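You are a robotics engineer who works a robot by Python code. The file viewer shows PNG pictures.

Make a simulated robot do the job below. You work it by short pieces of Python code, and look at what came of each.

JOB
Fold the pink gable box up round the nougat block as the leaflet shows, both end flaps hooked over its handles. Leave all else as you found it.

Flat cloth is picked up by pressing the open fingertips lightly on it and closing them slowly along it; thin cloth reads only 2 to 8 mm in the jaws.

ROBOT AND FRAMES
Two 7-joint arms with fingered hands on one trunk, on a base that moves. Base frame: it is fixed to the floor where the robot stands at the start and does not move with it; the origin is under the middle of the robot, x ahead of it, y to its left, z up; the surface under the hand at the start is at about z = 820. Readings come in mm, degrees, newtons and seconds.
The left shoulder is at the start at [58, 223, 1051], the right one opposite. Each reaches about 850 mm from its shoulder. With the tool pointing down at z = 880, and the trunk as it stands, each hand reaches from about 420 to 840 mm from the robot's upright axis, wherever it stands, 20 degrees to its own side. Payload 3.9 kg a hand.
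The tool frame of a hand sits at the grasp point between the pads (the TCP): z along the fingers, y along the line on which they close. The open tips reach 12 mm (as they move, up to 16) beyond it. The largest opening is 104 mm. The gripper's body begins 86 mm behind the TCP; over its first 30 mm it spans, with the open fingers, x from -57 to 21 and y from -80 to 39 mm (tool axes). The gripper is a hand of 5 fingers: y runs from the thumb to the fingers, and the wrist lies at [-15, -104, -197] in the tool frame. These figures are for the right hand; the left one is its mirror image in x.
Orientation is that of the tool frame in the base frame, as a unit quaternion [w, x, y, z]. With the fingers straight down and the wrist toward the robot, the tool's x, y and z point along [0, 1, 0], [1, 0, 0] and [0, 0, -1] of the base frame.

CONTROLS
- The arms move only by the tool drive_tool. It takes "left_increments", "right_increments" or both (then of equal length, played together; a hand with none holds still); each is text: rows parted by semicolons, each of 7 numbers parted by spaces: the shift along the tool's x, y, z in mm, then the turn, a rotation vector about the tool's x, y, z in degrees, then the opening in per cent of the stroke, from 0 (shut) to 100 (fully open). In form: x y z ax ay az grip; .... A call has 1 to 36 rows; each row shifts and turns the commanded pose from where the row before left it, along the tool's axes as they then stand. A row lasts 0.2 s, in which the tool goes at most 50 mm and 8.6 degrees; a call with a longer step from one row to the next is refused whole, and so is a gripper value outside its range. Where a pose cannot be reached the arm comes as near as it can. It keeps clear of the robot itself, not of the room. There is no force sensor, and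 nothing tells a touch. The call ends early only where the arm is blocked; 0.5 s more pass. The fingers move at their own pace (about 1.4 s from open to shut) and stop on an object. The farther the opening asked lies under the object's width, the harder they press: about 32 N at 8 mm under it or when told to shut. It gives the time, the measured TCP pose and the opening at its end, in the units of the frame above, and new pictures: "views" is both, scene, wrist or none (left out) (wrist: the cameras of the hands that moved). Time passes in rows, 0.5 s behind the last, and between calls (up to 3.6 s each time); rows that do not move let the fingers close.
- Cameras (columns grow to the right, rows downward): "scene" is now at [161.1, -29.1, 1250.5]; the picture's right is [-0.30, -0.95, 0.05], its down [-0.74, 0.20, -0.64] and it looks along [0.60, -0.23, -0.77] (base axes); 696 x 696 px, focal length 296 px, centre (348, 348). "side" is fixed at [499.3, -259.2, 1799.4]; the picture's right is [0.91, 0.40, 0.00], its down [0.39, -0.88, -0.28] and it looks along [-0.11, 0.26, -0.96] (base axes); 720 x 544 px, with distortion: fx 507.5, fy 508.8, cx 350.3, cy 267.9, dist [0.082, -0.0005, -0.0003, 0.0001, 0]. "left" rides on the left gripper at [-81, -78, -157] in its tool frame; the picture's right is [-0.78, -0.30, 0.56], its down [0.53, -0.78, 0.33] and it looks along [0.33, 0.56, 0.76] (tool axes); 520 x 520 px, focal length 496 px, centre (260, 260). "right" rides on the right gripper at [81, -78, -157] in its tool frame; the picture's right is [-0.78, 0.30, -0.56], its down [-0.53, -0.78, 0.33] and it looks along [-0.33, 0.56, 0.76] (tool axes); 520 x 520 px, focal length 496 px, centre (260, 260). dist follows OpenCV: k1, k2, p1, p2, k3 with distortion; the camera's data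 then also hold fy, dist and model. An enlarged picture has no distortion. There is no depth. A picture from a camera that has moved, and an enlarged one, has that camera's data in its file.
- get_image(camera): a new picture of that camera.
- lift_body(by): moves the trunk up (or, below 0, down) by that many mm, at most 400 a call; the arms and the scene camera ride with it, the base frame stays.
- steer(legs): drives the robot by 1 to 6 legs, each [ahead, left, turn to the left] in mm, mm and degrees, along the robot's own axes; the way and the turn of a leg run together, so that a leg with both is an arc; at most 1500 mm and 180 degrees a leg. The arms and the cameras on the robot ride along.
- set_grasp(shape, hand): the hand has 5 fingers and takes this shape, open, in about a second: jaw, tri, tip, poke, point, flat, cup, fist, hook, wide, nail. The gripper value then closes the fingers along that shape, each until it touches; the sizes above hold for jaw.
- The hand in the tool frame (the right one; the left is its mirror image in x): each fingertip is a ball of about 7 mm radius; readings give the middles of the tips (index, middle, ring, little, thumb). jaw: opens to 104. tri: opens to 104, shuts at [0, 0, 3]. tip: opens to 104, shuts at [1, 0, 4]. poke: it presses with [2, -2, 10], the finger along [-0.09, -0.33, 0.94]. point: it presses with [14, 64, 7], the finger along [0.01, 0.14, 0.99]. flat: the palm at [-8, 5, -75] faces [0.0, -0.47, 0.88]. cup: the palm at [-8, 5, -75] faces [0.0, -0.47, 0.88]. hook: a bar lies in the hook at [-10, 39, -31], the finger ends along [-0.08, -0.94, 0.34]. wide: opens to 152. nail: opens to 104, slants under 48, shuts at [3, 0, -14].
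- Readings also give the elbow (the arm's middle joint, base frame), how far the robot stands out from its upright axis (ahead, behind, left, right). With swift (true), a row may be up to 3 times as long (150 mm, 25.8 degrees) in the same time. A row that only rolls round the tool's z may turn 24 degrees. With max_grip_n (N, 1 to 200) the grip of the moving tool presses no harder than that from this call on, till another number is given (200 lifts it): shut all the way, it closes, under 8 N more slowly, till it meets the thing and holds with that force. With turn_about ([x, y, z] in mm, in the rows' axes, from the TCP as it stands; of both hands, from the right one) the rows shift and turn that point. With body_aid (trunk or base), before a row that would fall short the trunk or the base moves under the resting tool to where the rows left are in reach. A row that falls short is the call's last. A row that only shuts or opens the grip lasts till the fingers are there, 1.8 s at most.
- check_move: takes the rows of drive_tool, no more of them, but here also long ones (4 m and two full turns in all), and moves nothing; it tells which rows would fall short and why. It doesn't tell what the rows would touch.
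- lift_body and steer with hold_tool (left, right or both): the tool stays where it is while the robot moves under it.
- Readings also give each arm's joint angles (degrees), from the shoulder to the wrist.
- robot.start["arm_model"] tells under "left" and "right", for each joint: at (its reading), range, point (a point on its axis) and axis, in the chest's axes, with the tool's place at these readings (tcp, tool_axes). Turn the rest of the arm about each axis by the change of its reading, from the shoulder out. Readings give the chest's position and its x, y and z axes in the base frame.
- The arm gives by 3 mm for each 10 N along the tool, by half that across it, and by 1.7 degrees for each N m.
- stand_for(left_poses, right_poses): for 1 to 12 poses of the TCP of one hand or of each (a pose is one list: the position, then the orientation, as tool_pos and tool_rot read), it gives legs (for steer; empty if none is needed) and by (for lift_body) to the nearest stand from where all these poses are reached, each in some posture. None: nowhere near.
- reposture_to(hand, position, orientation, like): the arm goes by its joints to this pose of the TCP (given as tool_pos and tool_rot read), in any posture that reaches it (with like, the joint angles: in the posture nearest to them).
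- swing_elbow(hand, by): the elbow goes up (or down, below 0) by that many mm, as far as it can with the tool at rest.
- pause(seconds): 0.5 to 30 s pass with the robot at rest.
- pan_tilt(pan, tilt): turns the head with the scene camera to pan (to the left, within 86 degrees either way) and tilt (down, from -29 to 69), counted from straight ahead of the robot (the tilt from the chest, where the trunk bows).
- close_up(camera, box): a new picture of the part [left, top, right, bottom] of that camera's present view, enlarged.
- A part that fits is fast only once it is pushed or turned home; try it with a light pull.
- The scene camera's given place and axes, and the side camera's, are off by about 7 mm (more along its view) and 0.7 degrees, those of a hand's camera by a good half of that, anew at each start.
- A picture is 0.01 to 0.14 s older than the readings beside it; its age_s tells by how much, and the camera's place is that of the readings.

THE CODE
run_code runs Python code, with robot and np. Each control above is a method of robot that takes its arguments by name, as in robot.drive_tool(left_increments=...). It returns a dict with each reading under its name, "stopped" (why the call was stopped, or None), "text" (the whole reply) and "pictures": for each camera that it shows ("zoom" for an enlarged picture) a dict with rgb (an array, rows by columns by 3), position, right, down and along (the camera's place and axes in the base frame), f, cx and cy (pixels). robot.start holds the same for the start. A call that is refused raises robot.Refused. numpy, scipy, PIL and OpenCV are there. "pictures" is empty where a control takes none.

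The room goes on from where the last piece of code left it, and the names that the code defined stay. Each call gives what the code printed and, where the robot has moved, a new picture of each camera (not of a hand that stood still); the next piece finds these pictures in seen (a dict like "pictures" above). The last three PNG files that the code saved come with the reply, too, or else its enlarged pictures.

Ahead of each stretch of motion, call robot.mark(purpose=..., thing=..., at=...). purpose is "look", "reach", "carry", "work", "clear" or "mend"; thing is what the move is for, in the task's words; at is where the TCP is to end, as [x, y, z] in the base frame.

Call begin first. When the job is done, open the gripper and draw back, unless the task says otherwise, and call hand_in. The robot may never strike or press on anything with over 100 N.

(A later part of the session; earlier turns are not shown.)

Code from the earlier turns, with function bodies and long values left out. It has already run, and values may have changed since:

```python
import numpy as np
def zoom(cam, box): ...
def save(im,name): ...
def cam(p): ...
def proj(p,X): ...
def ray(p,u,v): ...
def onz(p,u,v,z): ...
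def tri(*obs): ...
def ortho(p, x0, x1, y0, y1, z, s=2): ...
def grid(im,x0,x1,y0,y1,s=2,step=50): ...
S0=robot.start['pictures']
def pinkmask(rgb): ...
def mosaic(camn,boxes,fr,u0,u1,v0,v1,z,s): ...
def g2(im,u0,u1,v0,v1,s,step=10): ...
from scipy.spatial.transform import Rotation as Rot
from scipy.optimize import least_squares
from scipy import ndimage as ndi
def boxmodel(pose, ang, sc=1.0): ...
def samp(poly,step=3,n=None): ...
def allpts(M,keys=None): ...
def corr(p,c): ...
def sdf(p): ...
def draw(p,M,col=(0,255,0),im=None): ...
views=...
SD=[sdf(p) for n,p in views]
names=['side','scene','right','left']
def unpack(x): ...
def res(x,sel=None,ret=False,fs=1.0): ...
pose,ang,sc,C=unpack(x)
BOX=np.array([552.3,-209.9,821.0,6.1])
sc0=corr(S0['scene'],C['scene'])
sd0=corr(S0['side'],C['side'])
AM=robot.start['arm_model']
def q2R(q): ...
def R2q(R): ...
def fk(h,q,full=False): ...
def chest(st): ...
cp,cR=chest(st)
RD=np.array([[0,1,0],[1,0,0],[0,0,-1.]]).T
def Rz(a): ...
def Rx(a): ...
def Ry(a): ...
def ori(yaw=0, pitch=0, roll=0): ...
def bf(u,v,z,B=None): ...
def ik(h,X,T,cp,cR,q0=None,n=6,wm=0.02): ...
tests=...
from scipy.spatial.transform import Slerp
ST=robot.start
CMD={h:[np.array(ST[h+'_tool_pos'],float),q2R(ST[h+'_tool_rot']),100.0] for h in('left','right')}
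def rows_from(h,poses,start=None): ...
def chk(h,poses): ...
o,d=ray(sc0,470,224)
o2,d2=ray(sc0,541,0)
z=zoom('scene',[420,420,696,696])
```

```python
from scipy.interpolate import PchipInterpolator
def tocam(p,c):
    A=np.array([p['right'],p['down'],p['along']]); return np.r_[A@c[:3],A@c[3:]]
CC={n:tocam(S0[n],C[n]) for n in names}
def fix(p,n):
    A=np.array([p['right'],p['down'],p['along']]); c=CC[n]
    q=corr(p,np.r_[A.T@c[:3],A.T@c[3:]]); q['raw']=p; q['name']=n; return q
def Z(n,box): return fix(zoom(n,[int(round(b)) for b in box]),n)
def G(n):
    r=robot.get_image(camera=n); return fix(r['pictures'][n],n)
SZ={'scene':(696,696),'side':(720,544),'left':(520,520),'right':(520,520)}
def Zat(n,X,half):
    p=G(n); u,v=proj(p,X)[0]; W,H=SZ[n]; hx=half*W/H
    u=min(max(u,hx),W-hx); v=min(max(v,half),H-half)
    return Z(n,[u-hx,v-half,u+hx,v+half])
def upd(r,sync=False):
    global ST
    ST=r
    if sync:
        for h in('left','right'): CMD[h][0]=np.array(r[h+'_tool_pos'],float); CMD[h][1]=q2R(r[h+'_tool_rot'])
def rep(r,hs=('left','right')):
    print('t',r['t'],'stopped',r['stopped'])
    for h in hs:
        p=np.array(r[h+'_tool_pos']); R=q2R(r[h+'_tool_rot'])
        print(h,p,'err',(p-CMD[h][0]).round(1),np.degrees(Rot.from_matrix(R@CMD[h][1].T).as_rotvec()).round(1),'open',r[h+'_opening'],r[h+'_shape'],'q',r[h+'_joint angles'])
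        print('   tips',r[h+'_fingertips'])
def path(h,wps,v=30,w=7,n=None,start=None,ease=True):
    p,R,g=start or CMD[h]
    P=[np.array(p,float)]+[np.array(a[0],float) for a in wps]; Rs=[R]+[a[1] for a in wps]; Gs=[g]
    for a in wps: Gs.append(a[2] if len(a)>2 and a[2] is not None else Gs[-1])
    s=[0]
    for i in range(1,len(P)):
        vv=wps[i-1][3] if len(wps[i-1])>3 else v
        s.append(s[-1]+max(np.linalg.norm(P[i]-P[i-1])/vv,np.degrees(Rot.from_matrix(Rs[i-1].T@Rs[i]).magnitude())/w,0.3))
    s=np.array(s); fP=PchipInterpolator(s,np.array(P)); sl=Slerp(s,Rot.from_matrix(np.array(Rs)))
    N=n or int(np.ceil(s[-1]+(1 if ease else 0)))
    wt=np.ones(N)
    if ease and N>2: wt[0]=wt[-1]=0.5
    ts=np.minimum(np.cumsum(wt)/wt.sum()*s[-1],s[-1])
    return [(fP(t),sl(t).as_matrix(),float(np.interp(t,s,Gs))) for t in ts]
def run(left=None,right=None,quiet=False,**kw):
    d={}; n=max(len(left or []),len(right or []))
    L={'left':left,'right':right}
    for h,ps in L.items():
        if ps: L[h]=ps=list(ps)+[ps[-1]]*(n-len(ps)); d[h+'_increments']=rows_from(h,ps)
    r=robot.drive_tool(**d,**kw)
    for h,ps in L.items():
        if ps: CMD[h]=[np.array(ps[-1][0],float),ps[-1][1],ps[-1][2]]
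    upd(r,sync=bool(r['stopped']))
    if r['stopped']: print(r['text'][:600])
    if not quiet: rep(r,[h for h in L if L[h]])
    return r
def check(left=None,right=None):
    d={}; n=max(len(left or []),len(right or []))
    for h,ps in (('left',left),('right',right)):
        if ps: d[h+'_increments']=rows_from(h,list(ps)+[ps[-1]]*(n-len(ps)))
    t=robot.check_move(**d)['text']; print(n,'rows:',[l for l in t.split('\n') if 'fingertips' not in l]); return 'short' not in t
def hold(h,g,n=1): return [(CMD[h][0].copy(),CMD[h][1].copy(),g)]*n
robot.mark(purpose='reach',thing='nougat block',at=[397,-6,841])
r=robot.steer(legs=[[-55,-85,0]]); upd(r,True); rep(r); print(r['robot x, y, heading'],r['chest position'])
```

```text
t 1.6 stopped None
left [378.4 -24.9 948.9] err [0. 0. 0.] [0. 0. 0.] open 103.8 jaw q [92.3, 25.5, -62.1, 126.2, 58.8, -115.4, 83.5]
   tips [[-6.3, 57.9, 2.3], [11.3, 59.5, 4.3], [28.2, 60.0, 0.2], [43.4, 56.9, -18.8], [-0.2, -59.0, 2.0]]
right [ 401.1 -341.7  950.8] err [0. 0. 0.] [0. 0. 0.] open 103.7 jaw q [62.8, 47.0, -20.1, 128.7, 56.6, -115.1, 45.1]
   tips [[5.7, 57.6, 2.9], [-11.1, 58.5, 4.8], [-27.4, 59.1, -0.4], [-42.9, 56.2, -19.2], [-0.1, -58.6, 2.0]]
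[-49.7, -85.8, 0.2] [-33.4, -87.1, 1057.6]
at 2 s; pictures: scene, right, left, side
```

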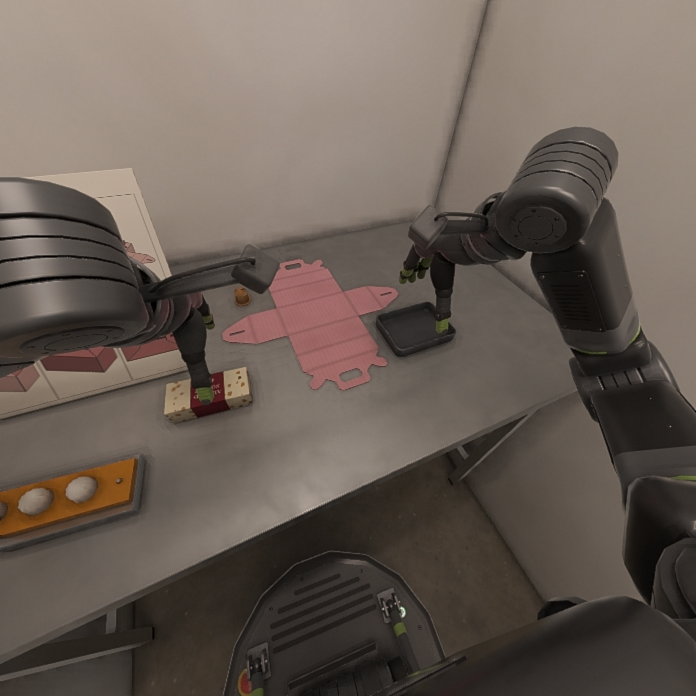

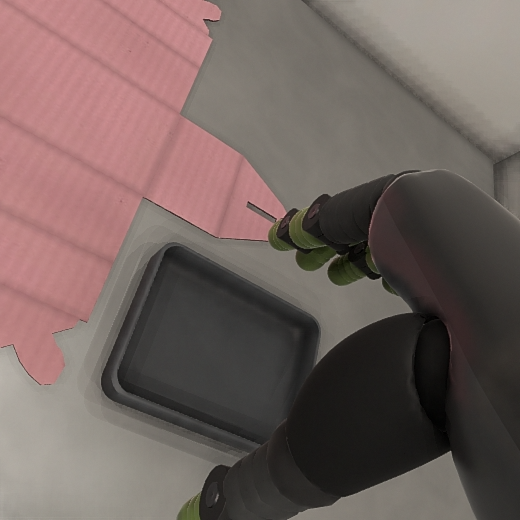

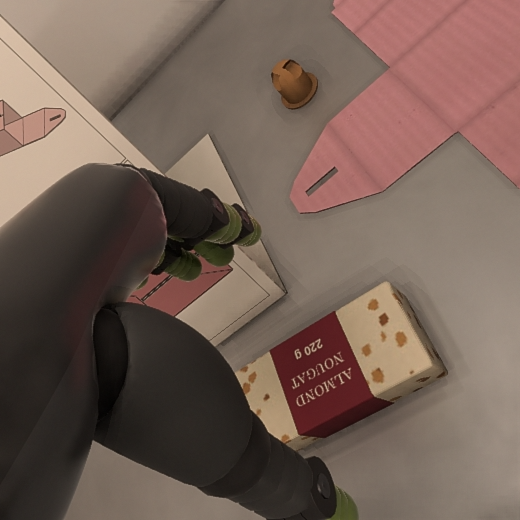

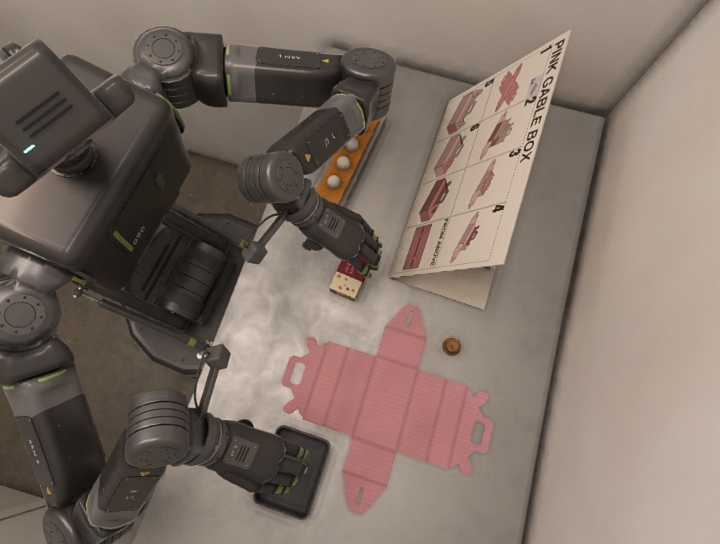

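```python
def raw(p): return p.get('raw',p)
new=[('side',zoom('side',[270,290,510,530])),('side',zoom('side',[270,335,390,425])),('side',zoom('side',[310,430,430,520])),('scene',zoom('scene',[215,250,405,400])),('scene',zoom('scene',[290,320,400,400])),('right',robot.get_image(camera='right')['pictures']['right']),('right',zoom('right',[100,90,300,290])),('right',zoom('right',[0,220,180,400])),('left',zoom('left',[280,0,520,240]))]
views2=[(n,p,0) for n,p in views]+[(n,p,1) for n,p in new]
SD2=SD+[sdf(p) for n,p in new]
def fixc(p,c):
    A=np.array([p['right'],p['down'],p['along']]); return corr(p,np.r_[A.T@c[:3],A.T@c[3:]])
FLAT=dict(far=(0,0,0),near=(0,0,0),left=(0,0),right=(0,0))
def res2(x,sel=None,ret=False,fs=1.0):
    P=allpts(boxmodel(x[:4],FLAT,x[4])); R=[]
    Cc={n:x[5+6*i:11+6*i] for i,n in enumerate(names)}; off=x[29:32]
    for (n,p,k),sd in zip(views2,SD2):
        q=fixc(p,Cc[n])
        if k==0 and n!='side': q=corr(q,np.r_[off[:2],0,0,0,off[2]])
        uv=proj(q,P); h,w=sd.shape
        ok=(uv[:,0]>3)&(uv[:,0]<w-4)&(uv[:,1]>3)&(uv[:,1]<h-4)
        d=(ndi.map_coordinates(sd,[uv[:,1],uv[:,0]],order=1,mode='nearest'))*np.linalg.norm(np.array([548,-207,821])-p['position'])/p['f']
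        R.append((d,ok))
    if ret: return R
    pri=[[(x[2]-821.5)/3,(x[4]-1)/.02],off/[2,2,.2]]
    for n in names:
        s=1 if n in('side','scene') else .55
        pri+= [Cc[n][:3]/(5*s),Cc[n][3:]/(.45*s)]
    rob=lambda d: np.sign(d)*np.sqrt(np.log1p((d/fs)**2))
    return np.concatenate([rob(d[s])*0.2 for (d,ok),s in zip(R,sel)]+pri)
x2=np.r_[BOX,1,np.concatenate([CC[n] for n in names]),0,0,0]
for thr in (6,3,1.5,1.5):
    R=res2(x2,ret=True); sel=[ok&(np.abs(d)<thr) for d,ok in R]
    x2=least_squares(res2,x2,args=(sel,False,thr/2),x_scale=np.r_[np.ones(4),.01,np.tile([1,1,1,.1,.1,.1],4),1,1,.1],max_nfev=20).x
    print(thr,[int(s.sum()) for s in sel],np.round(x2[:5],3),x2[29:].round(2))
print([round(float(np.std(d[s])),2) for (d,ok),s in zip(res2(x2,ret=True),sel)])
for i,n in enumerate(names): print(n,CC[n].round(2),x2[5+6*i:11+6*i].round(2))
```

```text
6 [495, 161, 154, 134, 122, 64, 556, 271, 196, 166, 141, 347, 181, 128, 59, 81, 568, 173, 140, 544, 197, 198, 130, 48, 157] [ 553.028 -209.959  821.421    6.176    0.998] [-0.28  0.19  0.02]
3 [485, 161, 154, 122, 120, 53, 553, 273, 196, 166, 137, 342, 182, 121, 59, 81, 568, 173, 139, 541, 197, 195, 128, 48, 157] [ 553.111 -209.899  821.369    6.132    0.999] [-0.19  0.15  0.04]
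1.5 [483, 161, 154, 121, 118, 52, 536, 273, 196, 166, 133, 334, 182, 113, 59, 81, 568, 173, 139, 539, 197, 191, 127, 45, 157] [ 552.949 -209.884  821.257    6.115    0.999] [-0.16  0.15  0.04]
1.5 [483, 161, 154, 121, 118, 52, 534, 272, 196, 166, 133, 332, 182, 113, 59, 81, 568, 173, 139, 539, 197, 191, 127, 45, 157] [ 552.951 -209.882  821.256    6.114    0.999] [-0.16  0.15  0.04]
[0.52, 0.36, 0.32, 0.28, 0.27, 0.35, 0.53, 0.3, 0.37, 0.34, 0.23, 0.56, 0.33, 0.35, 0.39, 0.68, 0.55, 0.29, 0.28, 0.41, 0.32, 0.56, 0.37, 0.56, 0.56]
side [ 3.14  3.05  2.05 -0.11  0.03  0.2 ] [ 1.11  2.47  0.75 -0.16  0.19  0.14]
scene [ 3.28  3.13  0.25 -0.09 -0.36  0.34] [ 3.6   3.89  0.55  0.09 -0.38  0.43]
right [ 1.78 -0.72 -0.91 -0.29 -0.25 -0.11] [ 0.87 -0.72 -1.05 -0.16  0.02 -0.03]
left [-1.2   1.45  0.05 -0.05 -0.08  0.07] [-1.02  0.44  0.62 -0.08 -0.01 -0.09]
at 2 s; pictures: 057_zoom.png, 058_zoom.png, 059_zoom.png
```

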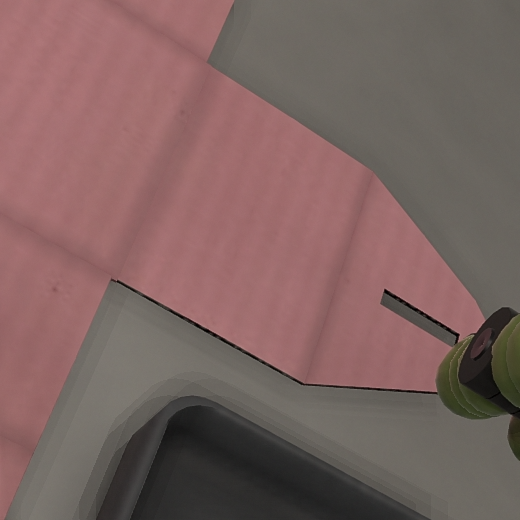

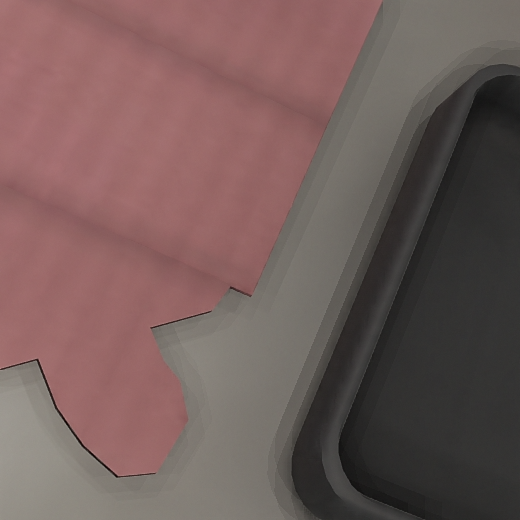

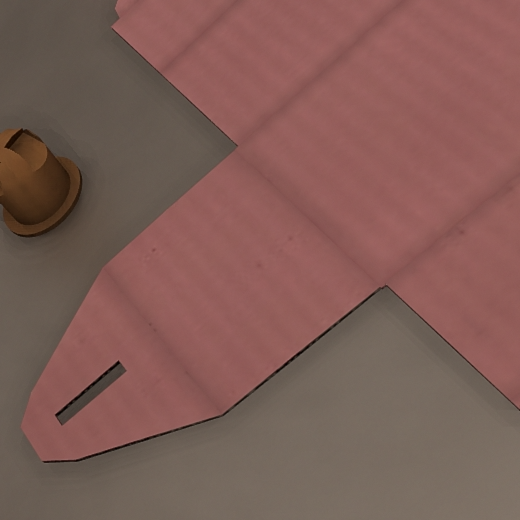

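```python
for i,n in enumerate(names): CC[n]=x2[5+6*i:11+6*i].copy()
BOX=x2[:4].copy()
L=path('left',[([394,-9,885],ori(0.3),84),([397.7,-6,841],ori(0.3),84,18)],v=28)
L+= [(L[-1][0],L[-1][1],0)]
if check(left=L):
    robot.mark(purpose='reach',thing='nougat block',at=[397.7,-6,841])
    r=run(left=L,max_grip_n=14)
```

```text
7 rows: ['every row is in reach']
t 7.5 stopped None
left [396.9  -5.3 840.8] err [-0.8  0.7 -0.2] [ 0.1  0.1 -0.1] open 0.0 jaw q [87.3, 34.7, -79.7, 127.7, 46.6, -97.9, 86.0]
   tips [[-7.1, 4.3, 4.1], [11.3, 1.9, 3.0], [26.8, 3.8, 0.8], [41.7, 36.4, -12.3], [0.4, -2.6, 2.2]]
at 7 s; pictures: scene, left, side
```

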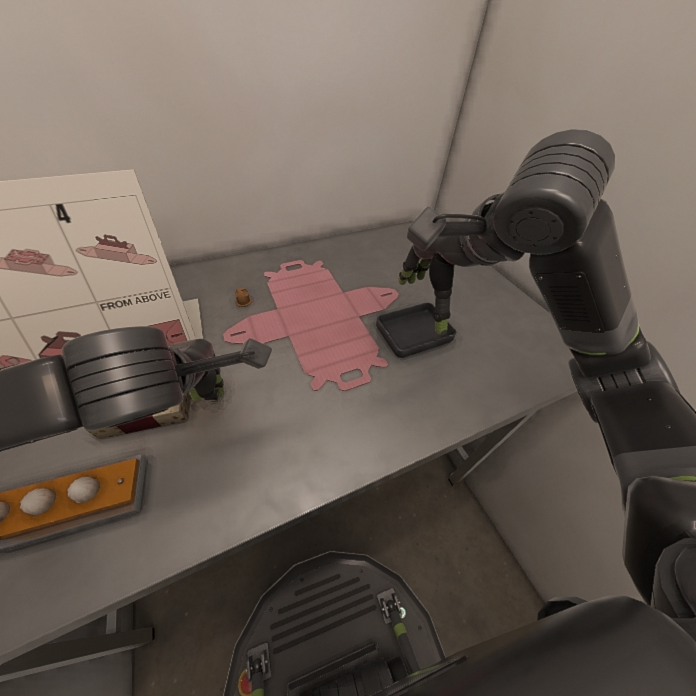

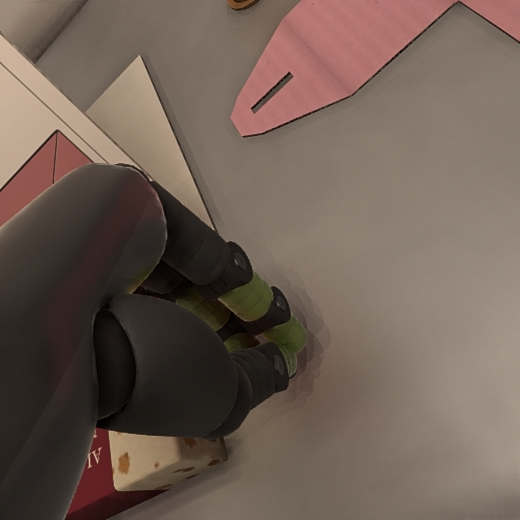

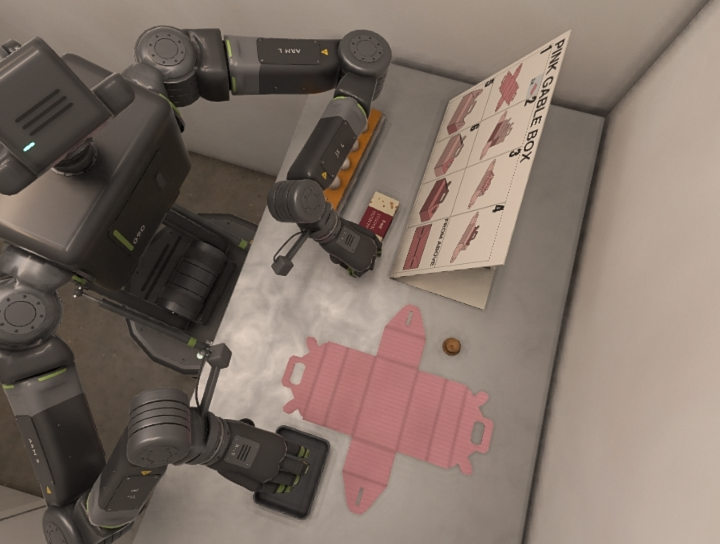

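```python
print(r['text'])
a=Z('side',[320,175,440,290]); b=Z('scene',[70,330,240,460]); c=Z('left',[40,300,340,520])
save(a['rgb'],'a.png'); save(b['rgb'],'b.png'); save(c['rgb'],'c.png')
```

```text
t: 7.5
left_tool_pos: [396.9, -5.3, 840.8]
left_tool_rot: [-0.001, 0.706, 0.708, 0.0]
left_opening: 0.0
left_shape: jaw
left_fingertips: [[-7.1, 4.3, 4.1], [11.3, 1.9, 3.0], [26.8, 3.8, 0.8], [41.7, 36.4, -12.3], [0.4, -2.6, 2.2]]
left_joint angles: [87.3, 34.7, -79.7, 127.7, 46.6, -97.9, 86.0]
left_elbow: [278.4, 310.1, 997.6]
right_tool_pos: [401.2, -340.6, 950.4]
right_tool_rot: [-0.001, 0.706, 0.709, 0.0]
right_opening: 103.7
right_shape: jaw
right_fingertips: [[5.7, 57.6, 2.9], [-11.1, 58.5, 4.8], [-27.4, 59.1, -0.4], [-42.9, 56.2, -19.2], [-0.1, -58.6, 2.0]]
right_joint angles: [62.5, 47.0, -20.3, 128.7, 56.4, -114.9, 45.1]
right_elbow: [201.8, -542.0, 927.6]
left joints allow a turn about the tool's z of: [250.0, -90.0]
trunk travel left (down, up): [-175.0, 216.0]
robot x, y, heading: [-49.7, -85.7, 0.2]
stands out: [529.0, 423.0, 460.0, 538.0]
chest position: [-31.9, -85.5, 1058.6]
chest axes: [[0.986, 0.004, -0.1666], [-0.0039, 1.0, 0.0007], [0.1666, 0.0, 0.986]]
head pan, tilt: [-18.0, 40.8]
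at 7 s; pictures: a.png, b.png, c.png
```

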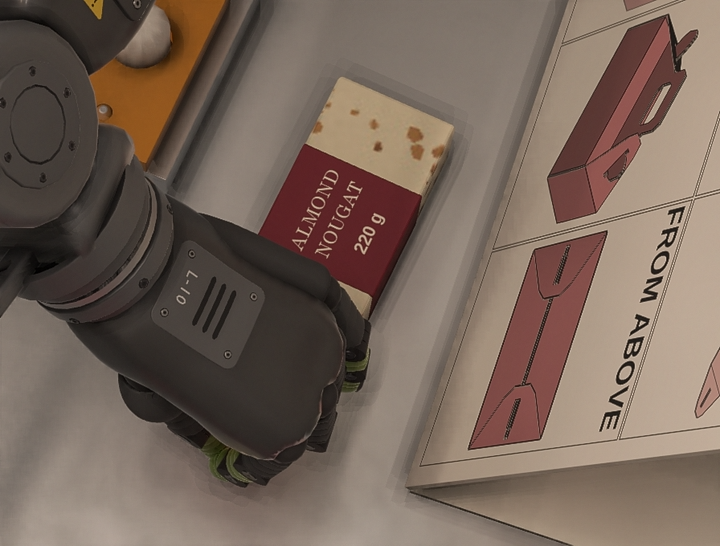

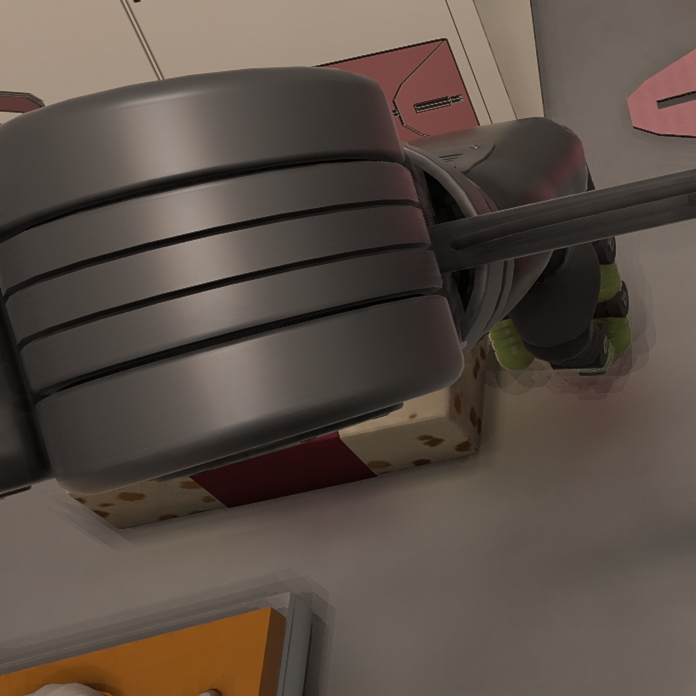

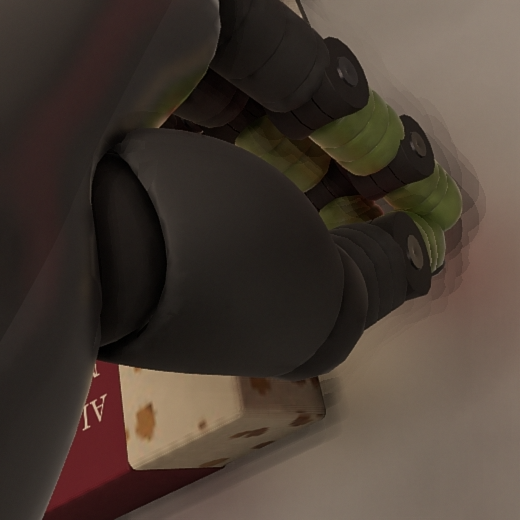

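```python
p1=onz(a,340,77,851); p2=onz(a,454,125,851); p3=onz(a,305,146,851); p4=onz(a,420,195,851)
print(p1.round(1),p2.round(1),p3.round(1),p4.round(1))
print(onz(c,129,468,851).round(1), onz(c,244,441,851).round(1),onz(c,325,413,820).round(1))
print(onz(b,130,527,820).round(1),onz(b,480,452,820).round(1))
print('leaflet edge',onz(a,409,488,822).round(1),onz(a,568,2,822).round(1))
```

```text
[375.8 160.9 851. ] [428.5 159.9 851. ] [374.5 125.7 851. ] [427.4 124.7 851. ]
[372.6  75.1 851. ] [365.7  40.8 851. ] [372.4  40.9 820. ]
[375.9 157.1 820. ] [371.9  40.9 820. ]
leaflet edge [470.7  13.3 822. ] [450.3 247.7 822. ]
at 7 s; pictures: none, as the robot has not moved
```

```python
robot.mark(purpose='mend',thing='nougat block',at=[400.4,100.6,841])
r=robot.set_grasp(shape='tri',hand='left'); upd(r); CMD['left'][2]=100; rep(r,['left'])
```

```text
t 8.4 stopped None
left [396.9  -5.6 840.8] err [-0.8  0.4 -0.2] [ 0.1  0.1 -0.1] open 96.4 tri q [87.3, 34.6, -79.7, 127.6, 46.6, -98.0, 86.0]
   tips [[-8.6, 54.8, 3.7], [9.6, 58.4, 3.8], [24.4, -9.5, -51.9], [37.3, -8.6, -56.5], [0.4, -55.5, 2.9]]
at 8 s; pictures: scene, left, side
```

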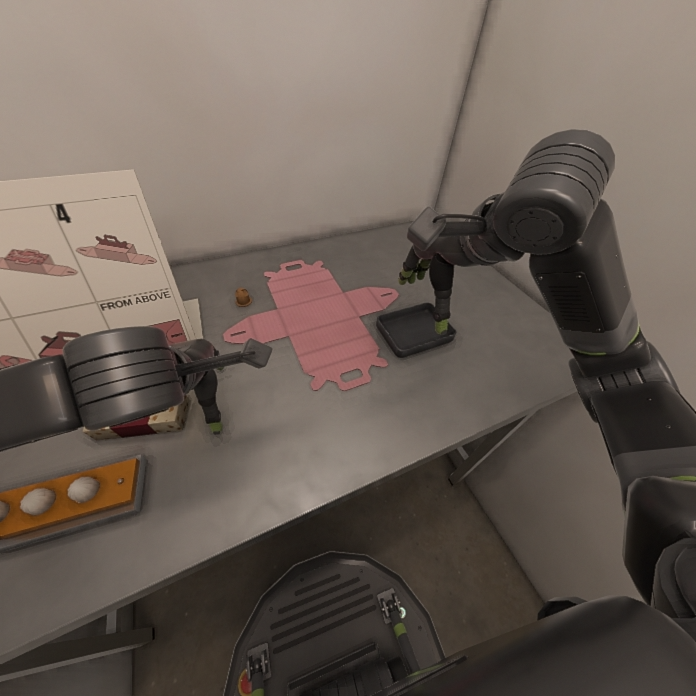

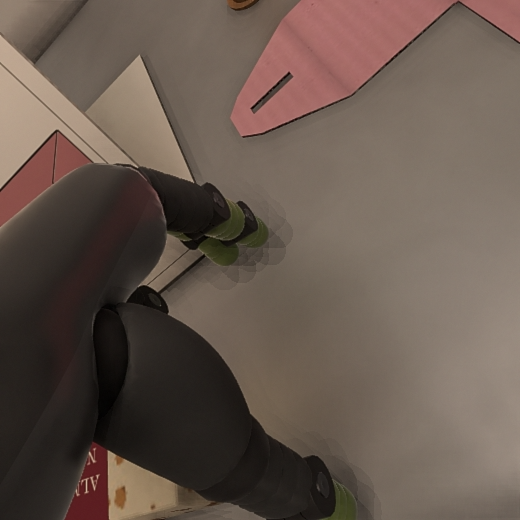

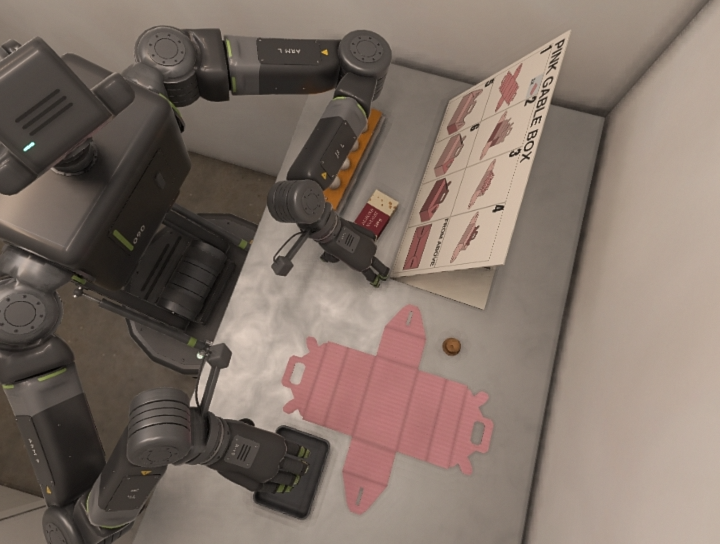

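```python
a=Z('side',[340,180,420,260]); b=Z('scene',[70,370,240,460]); c=Z('left',[40,400,240,520])
save(a['rgb'],'a.png'); save(b['rgb'],'b.png'); save(c['rgb'],'c.png')
```

```text
at 11 s; pictures: a.png, b.png, c.png
```

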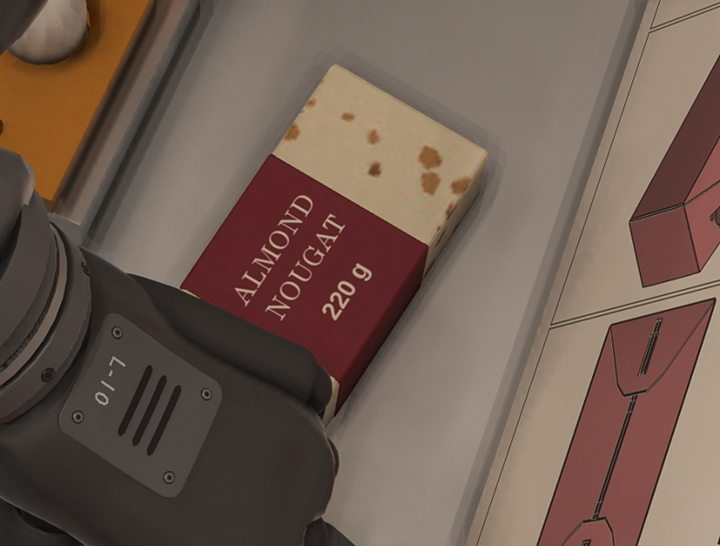

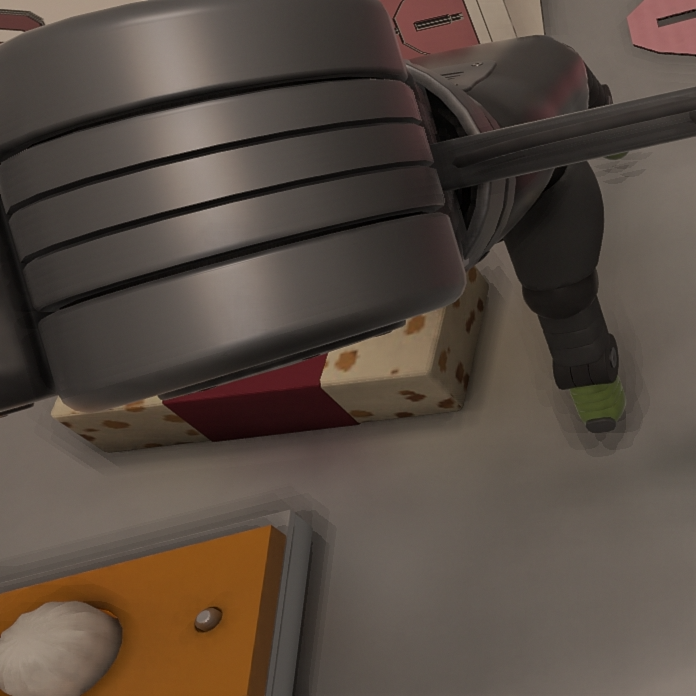

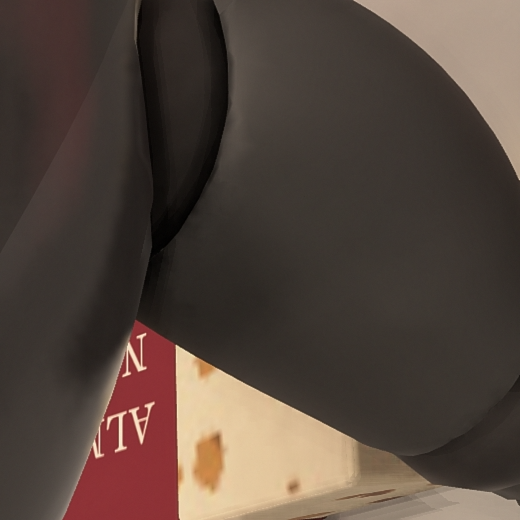

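```python
p1=onz(a,335,64,851); p2=onz(a,487,151,851); p3=onz(a,272,155,851); p4=onz(a,428,247,851); p5=onz(a,183,285,851)
print(p1.round(1),p2.round(1),p3.round(1),p4.round(1),p5.round(1), onz(b,429,370,851).round(1),onz(b,52,415,851).round(1))
d=p2-p1; d/=np.linalg.norm(d); e=np.array([-d[1],d[0],0]); yawN=np.degrees(np.arctan2(d[1],d[0]))
e2=p1-p5; yaw2=np.degrees(np.arctan2(e2[1],e2[0]))-90
yawN=(yawN+2*yaw2)/3; e=Rz(yawN)@[0,1,0]
cN=(p1+p2)/2-e*60; print(yawN,yaw2,cN)
P=np.array([cN[0],cN[1],841.]); mid=P-e*70+[0,0,8]
L=path('left',[(mid,ori(yawN*0.8),92),(P,ori(yawN),74)],v=22)
L+=[(P,ori(yawN),74),(P,ori(yawN),47),(P,ori(yawN),47)]
if check(left=L):
    robot.mark(purpose='mend',thing='nougat block',at=list(P))
    r=run(left=L,max_grip_n=200)
```

```text
[375.2 165.2 851. ] [427.  157.5 851. ] [369.6 130.9 851. ] [422.6 122.5 851. ] [361.9  83.  851. ] [357.6  46.3 851. ] [375.1 163.8 851. ]
-8.958889505721105 -9.183479991332348 [391.75655545 102.08236782 851.        ]
10 rows: ['every row is in reach']
t 15.8 stopped None
left [392.  104.5 841.1] err [0.2 2.4 0.1] [-0.2  0.   0.2] open 48.9 tri q [85.5, 60.5, -76.8, 133.7, 52.3, -78.6, 65.0]
   tips [[-9.0, 32.6, 4.1], [8.8, 33.1, 4.3], [23.3, -7.7, -61.7], [36.0, -7.3, -67.8], [-0.7, -32.3, 3.3]]
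at 16 s; pictures: scene, left, side
```

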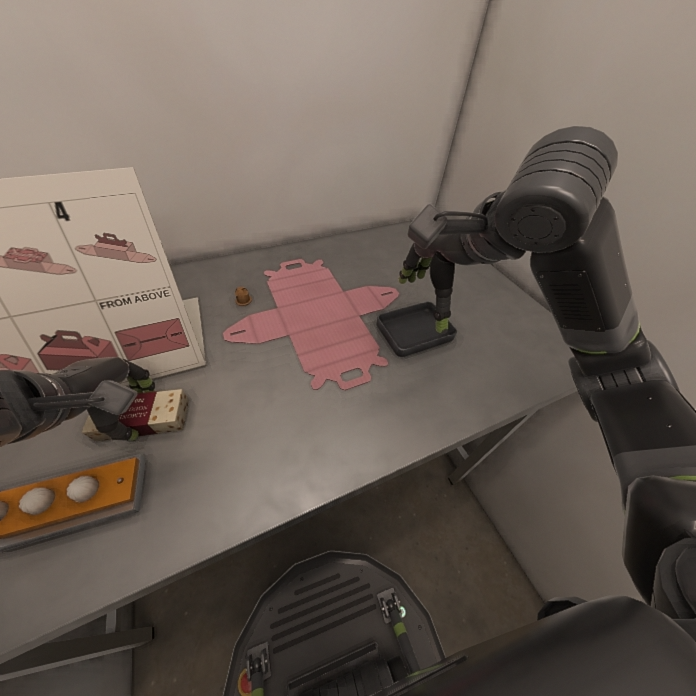

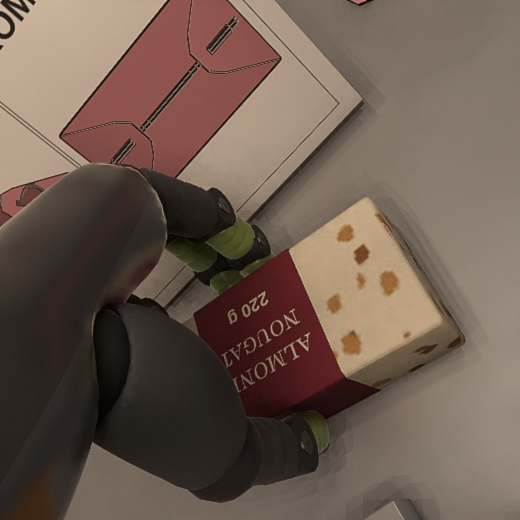

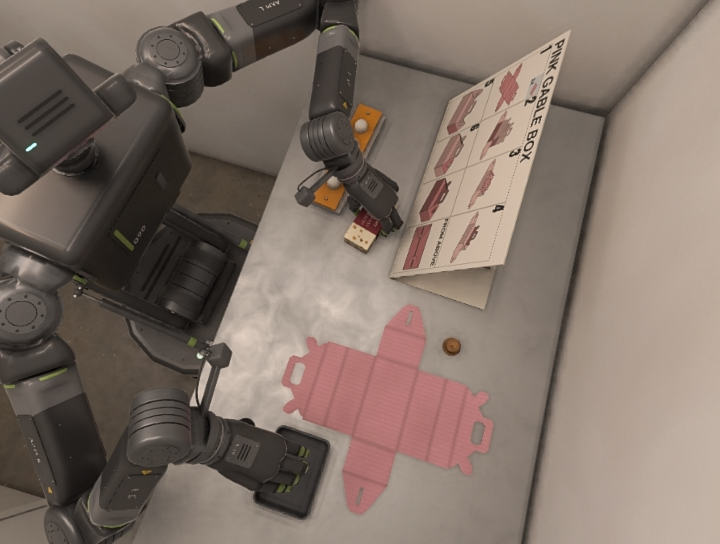

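```python
pl=fix(seen['left'],'left')
A=onz(pl,368,197,851); B=onz(pl,449,322,851); Rl=q2R(r['left_tool_rot']); Pl=np.array(r['left_tool_pos'])
print('corners in tool',(Rl.T@(A-Pl)).round(1),(Rl.T@(B-Pl)).round(1))
P0=CMD['left'][0]
L=path('left',[(P0+[0,-3,18],ori(yawN),47,9),([400,-20,872],ori(-3),47),(bf(25,-25,868),ori(6),47)],v=34)
Rr=path('right',[([470,-440,950],ori(6),100)],n=len(L)-3)
if check(left=L,right=Rr):
    robot.mark(purpose='carry',thing='nougat block',at=list(bf(0,0,843)))
    r=run(left=L,right=Rr)
```

```text
corners in tool [-63.6  25.   -9.7] [-65.4 -27.9  -9.7]
13 rows: ['every row is in reach']
t 19.9 stopped None
left [ 525.6 -187.1  868.9] err [0.2 0.6 0.9] [-0.3 -0.2  0.1] open 50.0 tri q [96.4, -2.0, -82.6, 75.7, 48.2, -90.7, 81.0]
   tips [[-7.5, 33.5, 4.7], [8.6, 32.0, 4.2], [25.4, -4.6, -61.9], [36.9, -7.0, -68.0], [0.2, -32.6, 3.5]]
right [ 467.9 -438.1  951.8] err [-2.1  1.9  1.8] [ 0.1  0.1 -0.3] open 103.7 jaw q [65.1, 60.8, -24.8, 108.3, 65.6, -93.7, 23.9]
   tips [[5.7, 57.6, 2.9], [-11.1, 58.5, 4.8], [-27.4, 59.1, -0.4], [-42.9, 56.2, -19.2], [-0.1, -58.6, 2.0]]
at 20 s; pictures: scene, right, left, side
```

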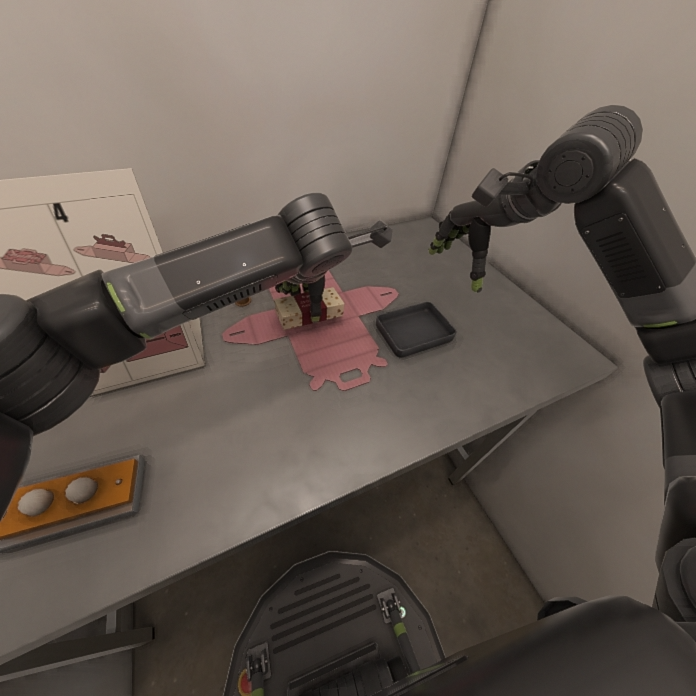

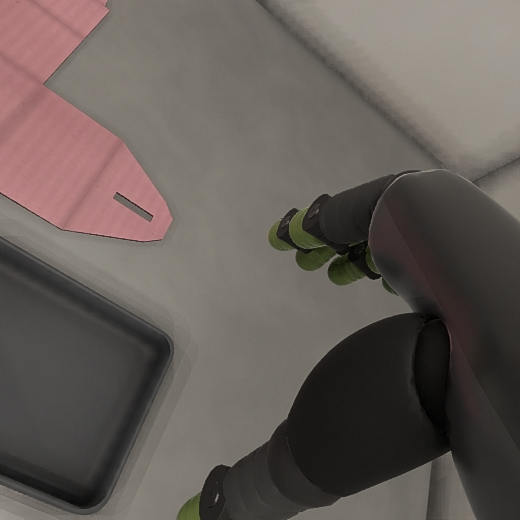

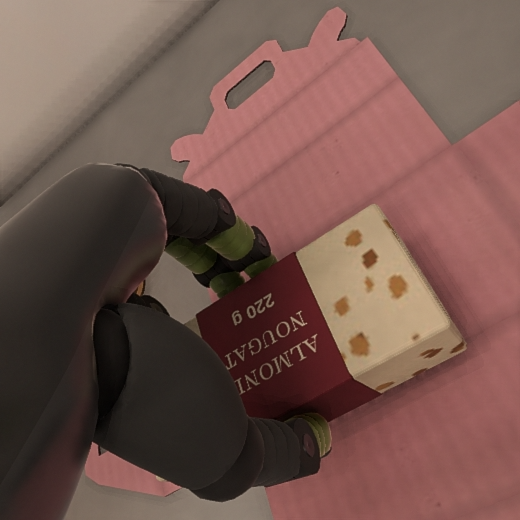

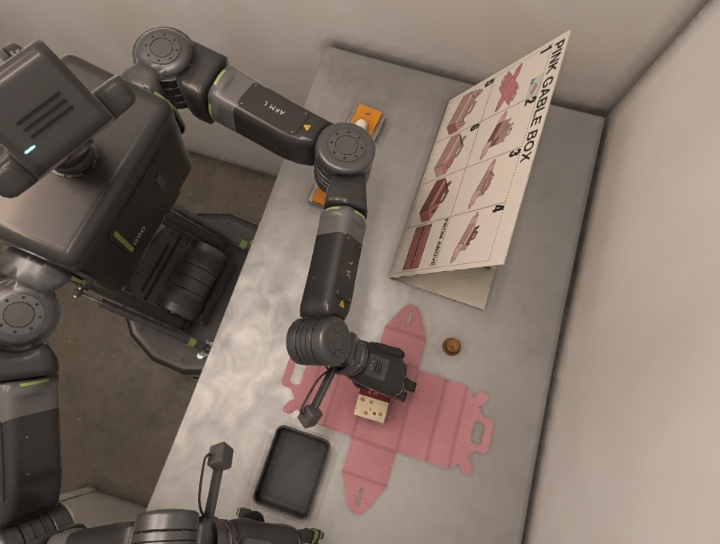

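```python
pl=fix(seen['left'],'left'); Rl=q2R(r['left_tool_rot']); Pl=np.array(r['left_tool_pos'])
zt=Pl[2]+9.7
A=onz(pl,375,204,zt); B=onz(pl,453,329,zt); D=onz(pl,296,252,zt); E=onz(pl,198,317,zt)
T=[Rl.T@(q-Pl) for q in (A,B,D,E)]; print(np.round(T,1))
yaw_in=np.degrees(np.arctan2(-(T[3][1]-T[0][1]),T[3][0]-T[0][0])); print(yaw_in)
cx=(T[0][0]+T[1][0])/2+60; cy=(T[0][1]+T[1][1])/2-60*np.tan(np.radians(yaw_in)); print(cx,cy)
```

```text
[[-63.1  22.2  -9.3]
 [-64.2 -29.8  -9.4]
 [-29.2  23.7  -9.5]
 [ 20.5  23.7  -9.8]]
-1.0798331546044369
-3.6280577071826485 -2.679349875525179
at 20 s; pictures: none, as the robot has not moved
```

```python
P=bf(3.5,1.5,843); O=ori(5.5)
L=path('left',[(bf(5,-1,856),O,47),(P,O,47,6)],v=20)
L+=[(P,O,47)]
robot.mark(purpose='carry',thing='nougat block',at=list(P))
r=run(left=L+[(P,O,72)],quiet=True)
L=path('left',[(P+[0,0,40],O,72,20),([450,-110,915],ori(3),72),([395,50,925],ori(0),72)],v=38)
robot.mark(purpose='clear',thing='nougat block',at=[395,50,925])
r=run(left=L)
robot.mark(purpose='reach',thing='far handle of the box',at=list(bf(0,190,826)))
r=robot.set_grasp(shape='nail',hand='right'); upd(r); CMD['right'][2]=100; rep(r,['right'])
```

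```text
t 25.6 stopped None
left [393.4  50.3 923.5] err [-1.6  0.3 -1.5] [-0.3 -0.2  0.2] open 75.8 tri q [100.1, 45.8, -75.3, 130.7, 63.0, -96.1, 80.2]
   tips [[-9.1, 43.9, 4.4], [7.6, 44.3, 4.1], [24.6, -6.5, -56.2], [35.6, -7.6, -62.9], [0.6, -44.4, 3.0]]
t 26.5 stopped None
right [ 468.2 -437.2  952.3] err [-1.8  2.8  2.3] [ 0.1  0.1 -0.3] open 103.4 nail q [65.0, 60.7, -24.9, 108.0, 65.5, -93.5, 23.7]
   tips [[0.0, 58.1, 2.2], [-8.4, -3.4, -45.5], [-23.8, -6.9, -53.3], [-35.8, -8.4, -57.1], [-0.1, -58.6, 2.0]]
at 27 s; pictures: scene, left, side
```

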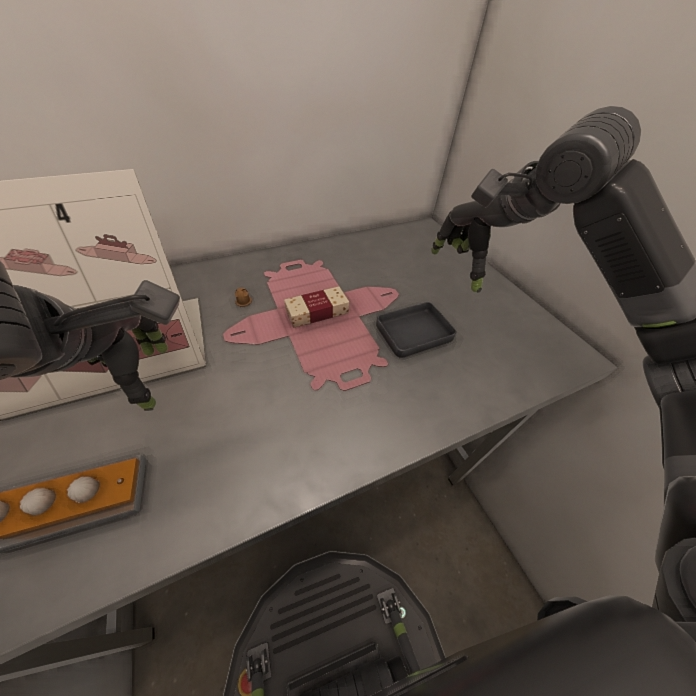

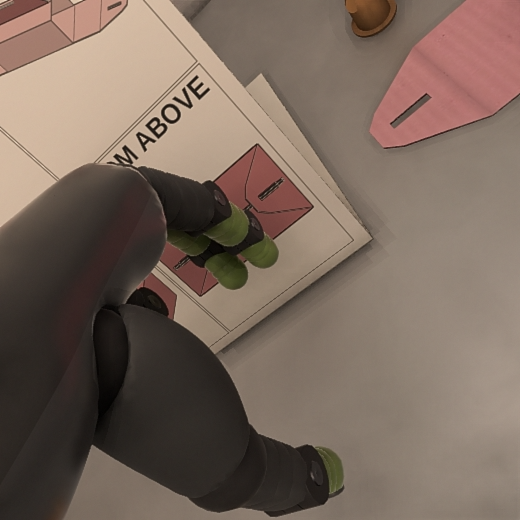

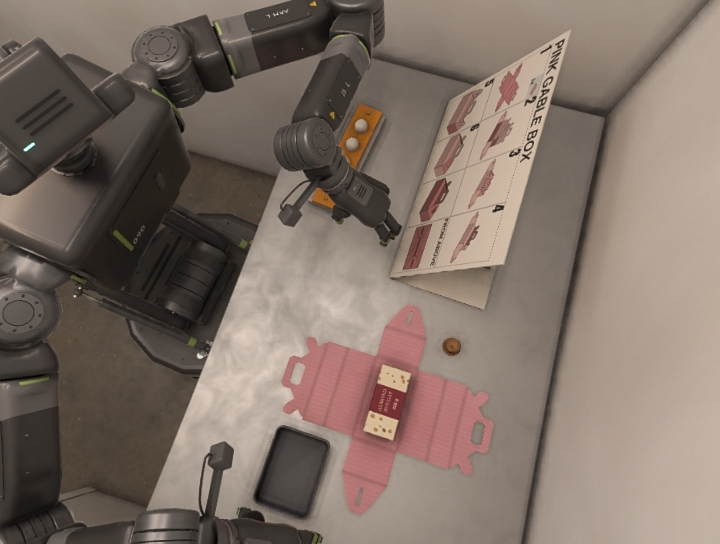

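```python
O=ori(BOX[3])
Rr=path('right',[(bf(-60,130,900),O,35),(bf(0,190,848),O,23,22)],v=38)
if check(right=Rr):
    robot.mark(purpose='reach',thing='far handle of the box',at=list(bf(0,190,826)))
    r=run(right=Rr)
a=Z('right',[170,230,370,430]); 
M=boxmodel(BOX,FLAT)
save(draw(a,M),'a.png')
b=Zat('scene',bf(0,190,840),30); save(b['rgb'],'b.png')
c=Zat('side',bf(0,0,840),55); save(draw(c,M),'c.png')
```

```text
14 rows: ['right hand would fall short: row 13, 14 (row 13: the arm is stretched; short by 7.0 mm and 0.0 degrees; the last pose is in reach with the trunk moved by -50.0 mm; with body_aid the robot looks for a place from which the rows are in reach)']
at 27 s; pictures: scene, side, a.png, b.png, c.png
```

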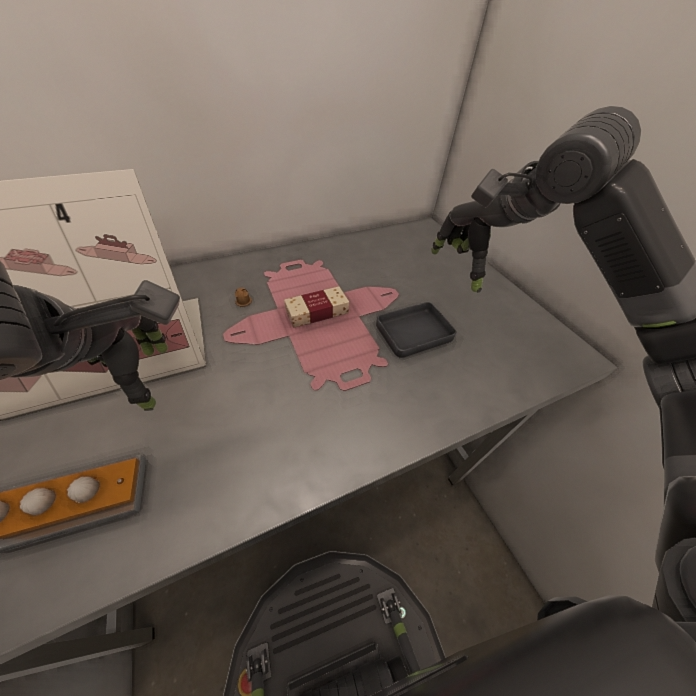

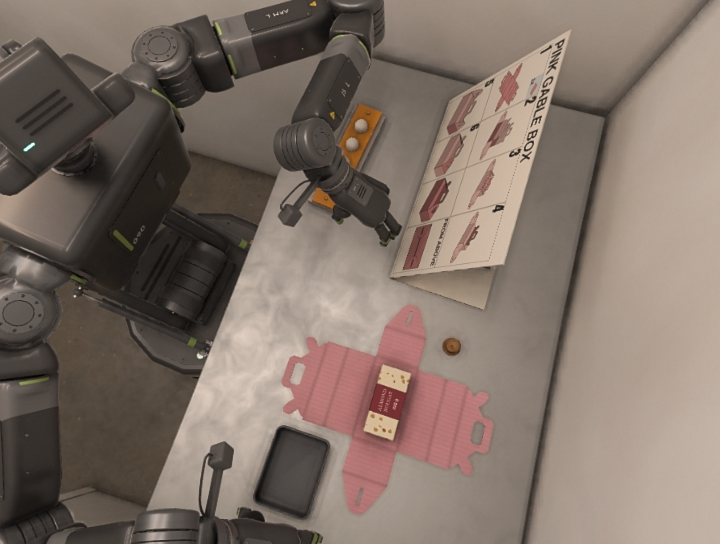

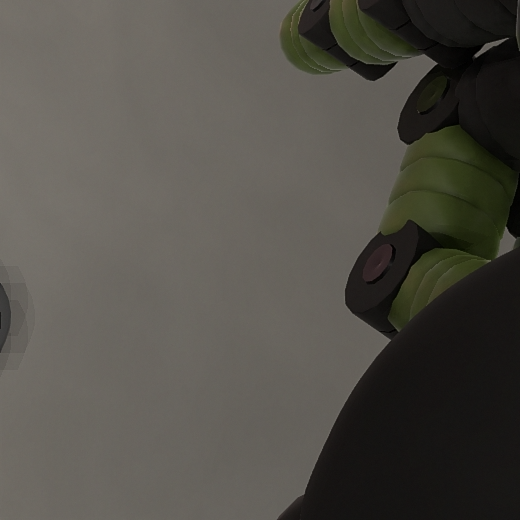

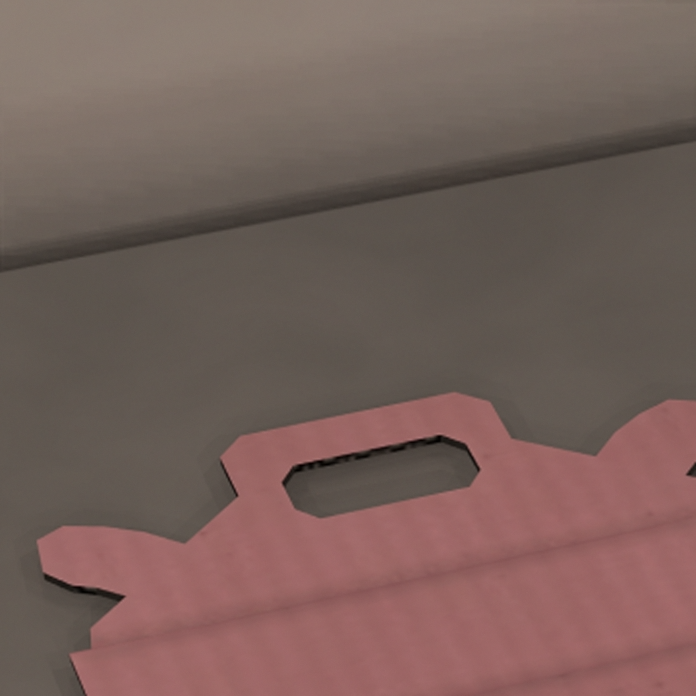

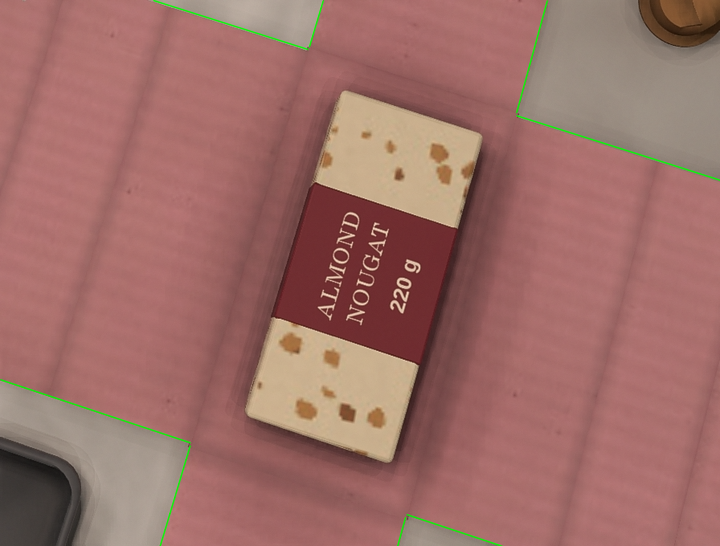

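```python
for dx in (25,40):
    o=np.array([-dx,0,0]); print('dx',dx)
    for h,ps in [('right',[(bf(0,190,860),O),(bf(0,190,824),O)]),('right',[(bf(0,-190,860),O),(bf(0,-190,824),O)]),('left',[(bf(0,-190,860),O),(bf(0,-190,824),O),(bf(0,-60,940),O)])]:
        t=robot.check_move(**{h+'_increments':rows_from(h,[(p+o,R,CMD[h][2]) for p,R in ps])})['text']; print('  ',h,t.split('\n')[0][:260])
for uv in [(343,92),(482,133),(391,461),(246,412)]:
    X=onz(c,*uv,852.5)-BOX[:3]; print((Rz(-BOX[3])@X).round(1))
```

```text
dx 25
   right every row is in reach
   right every row is in reach
   left every row is in reach
dx 40
   right every row is in reach
   right right hand would fall short: row 1, 2 (row 1: joint 4 at its end (1 is at the shoulder); short by 30.0 mm and 0.0 degrees; the last pose is in reach with the trunk moved by 50.0 mm; with body_aid the robot looks for a place from which the rows are in reach)
   left every row is in reach
[-24.8  60.   31.2]
[28.  61.2 31.2]
[ 28.  -58.6  31.2]
[-25.8 -58.3  31.2]
at 27 s; pictures: scene, side
```

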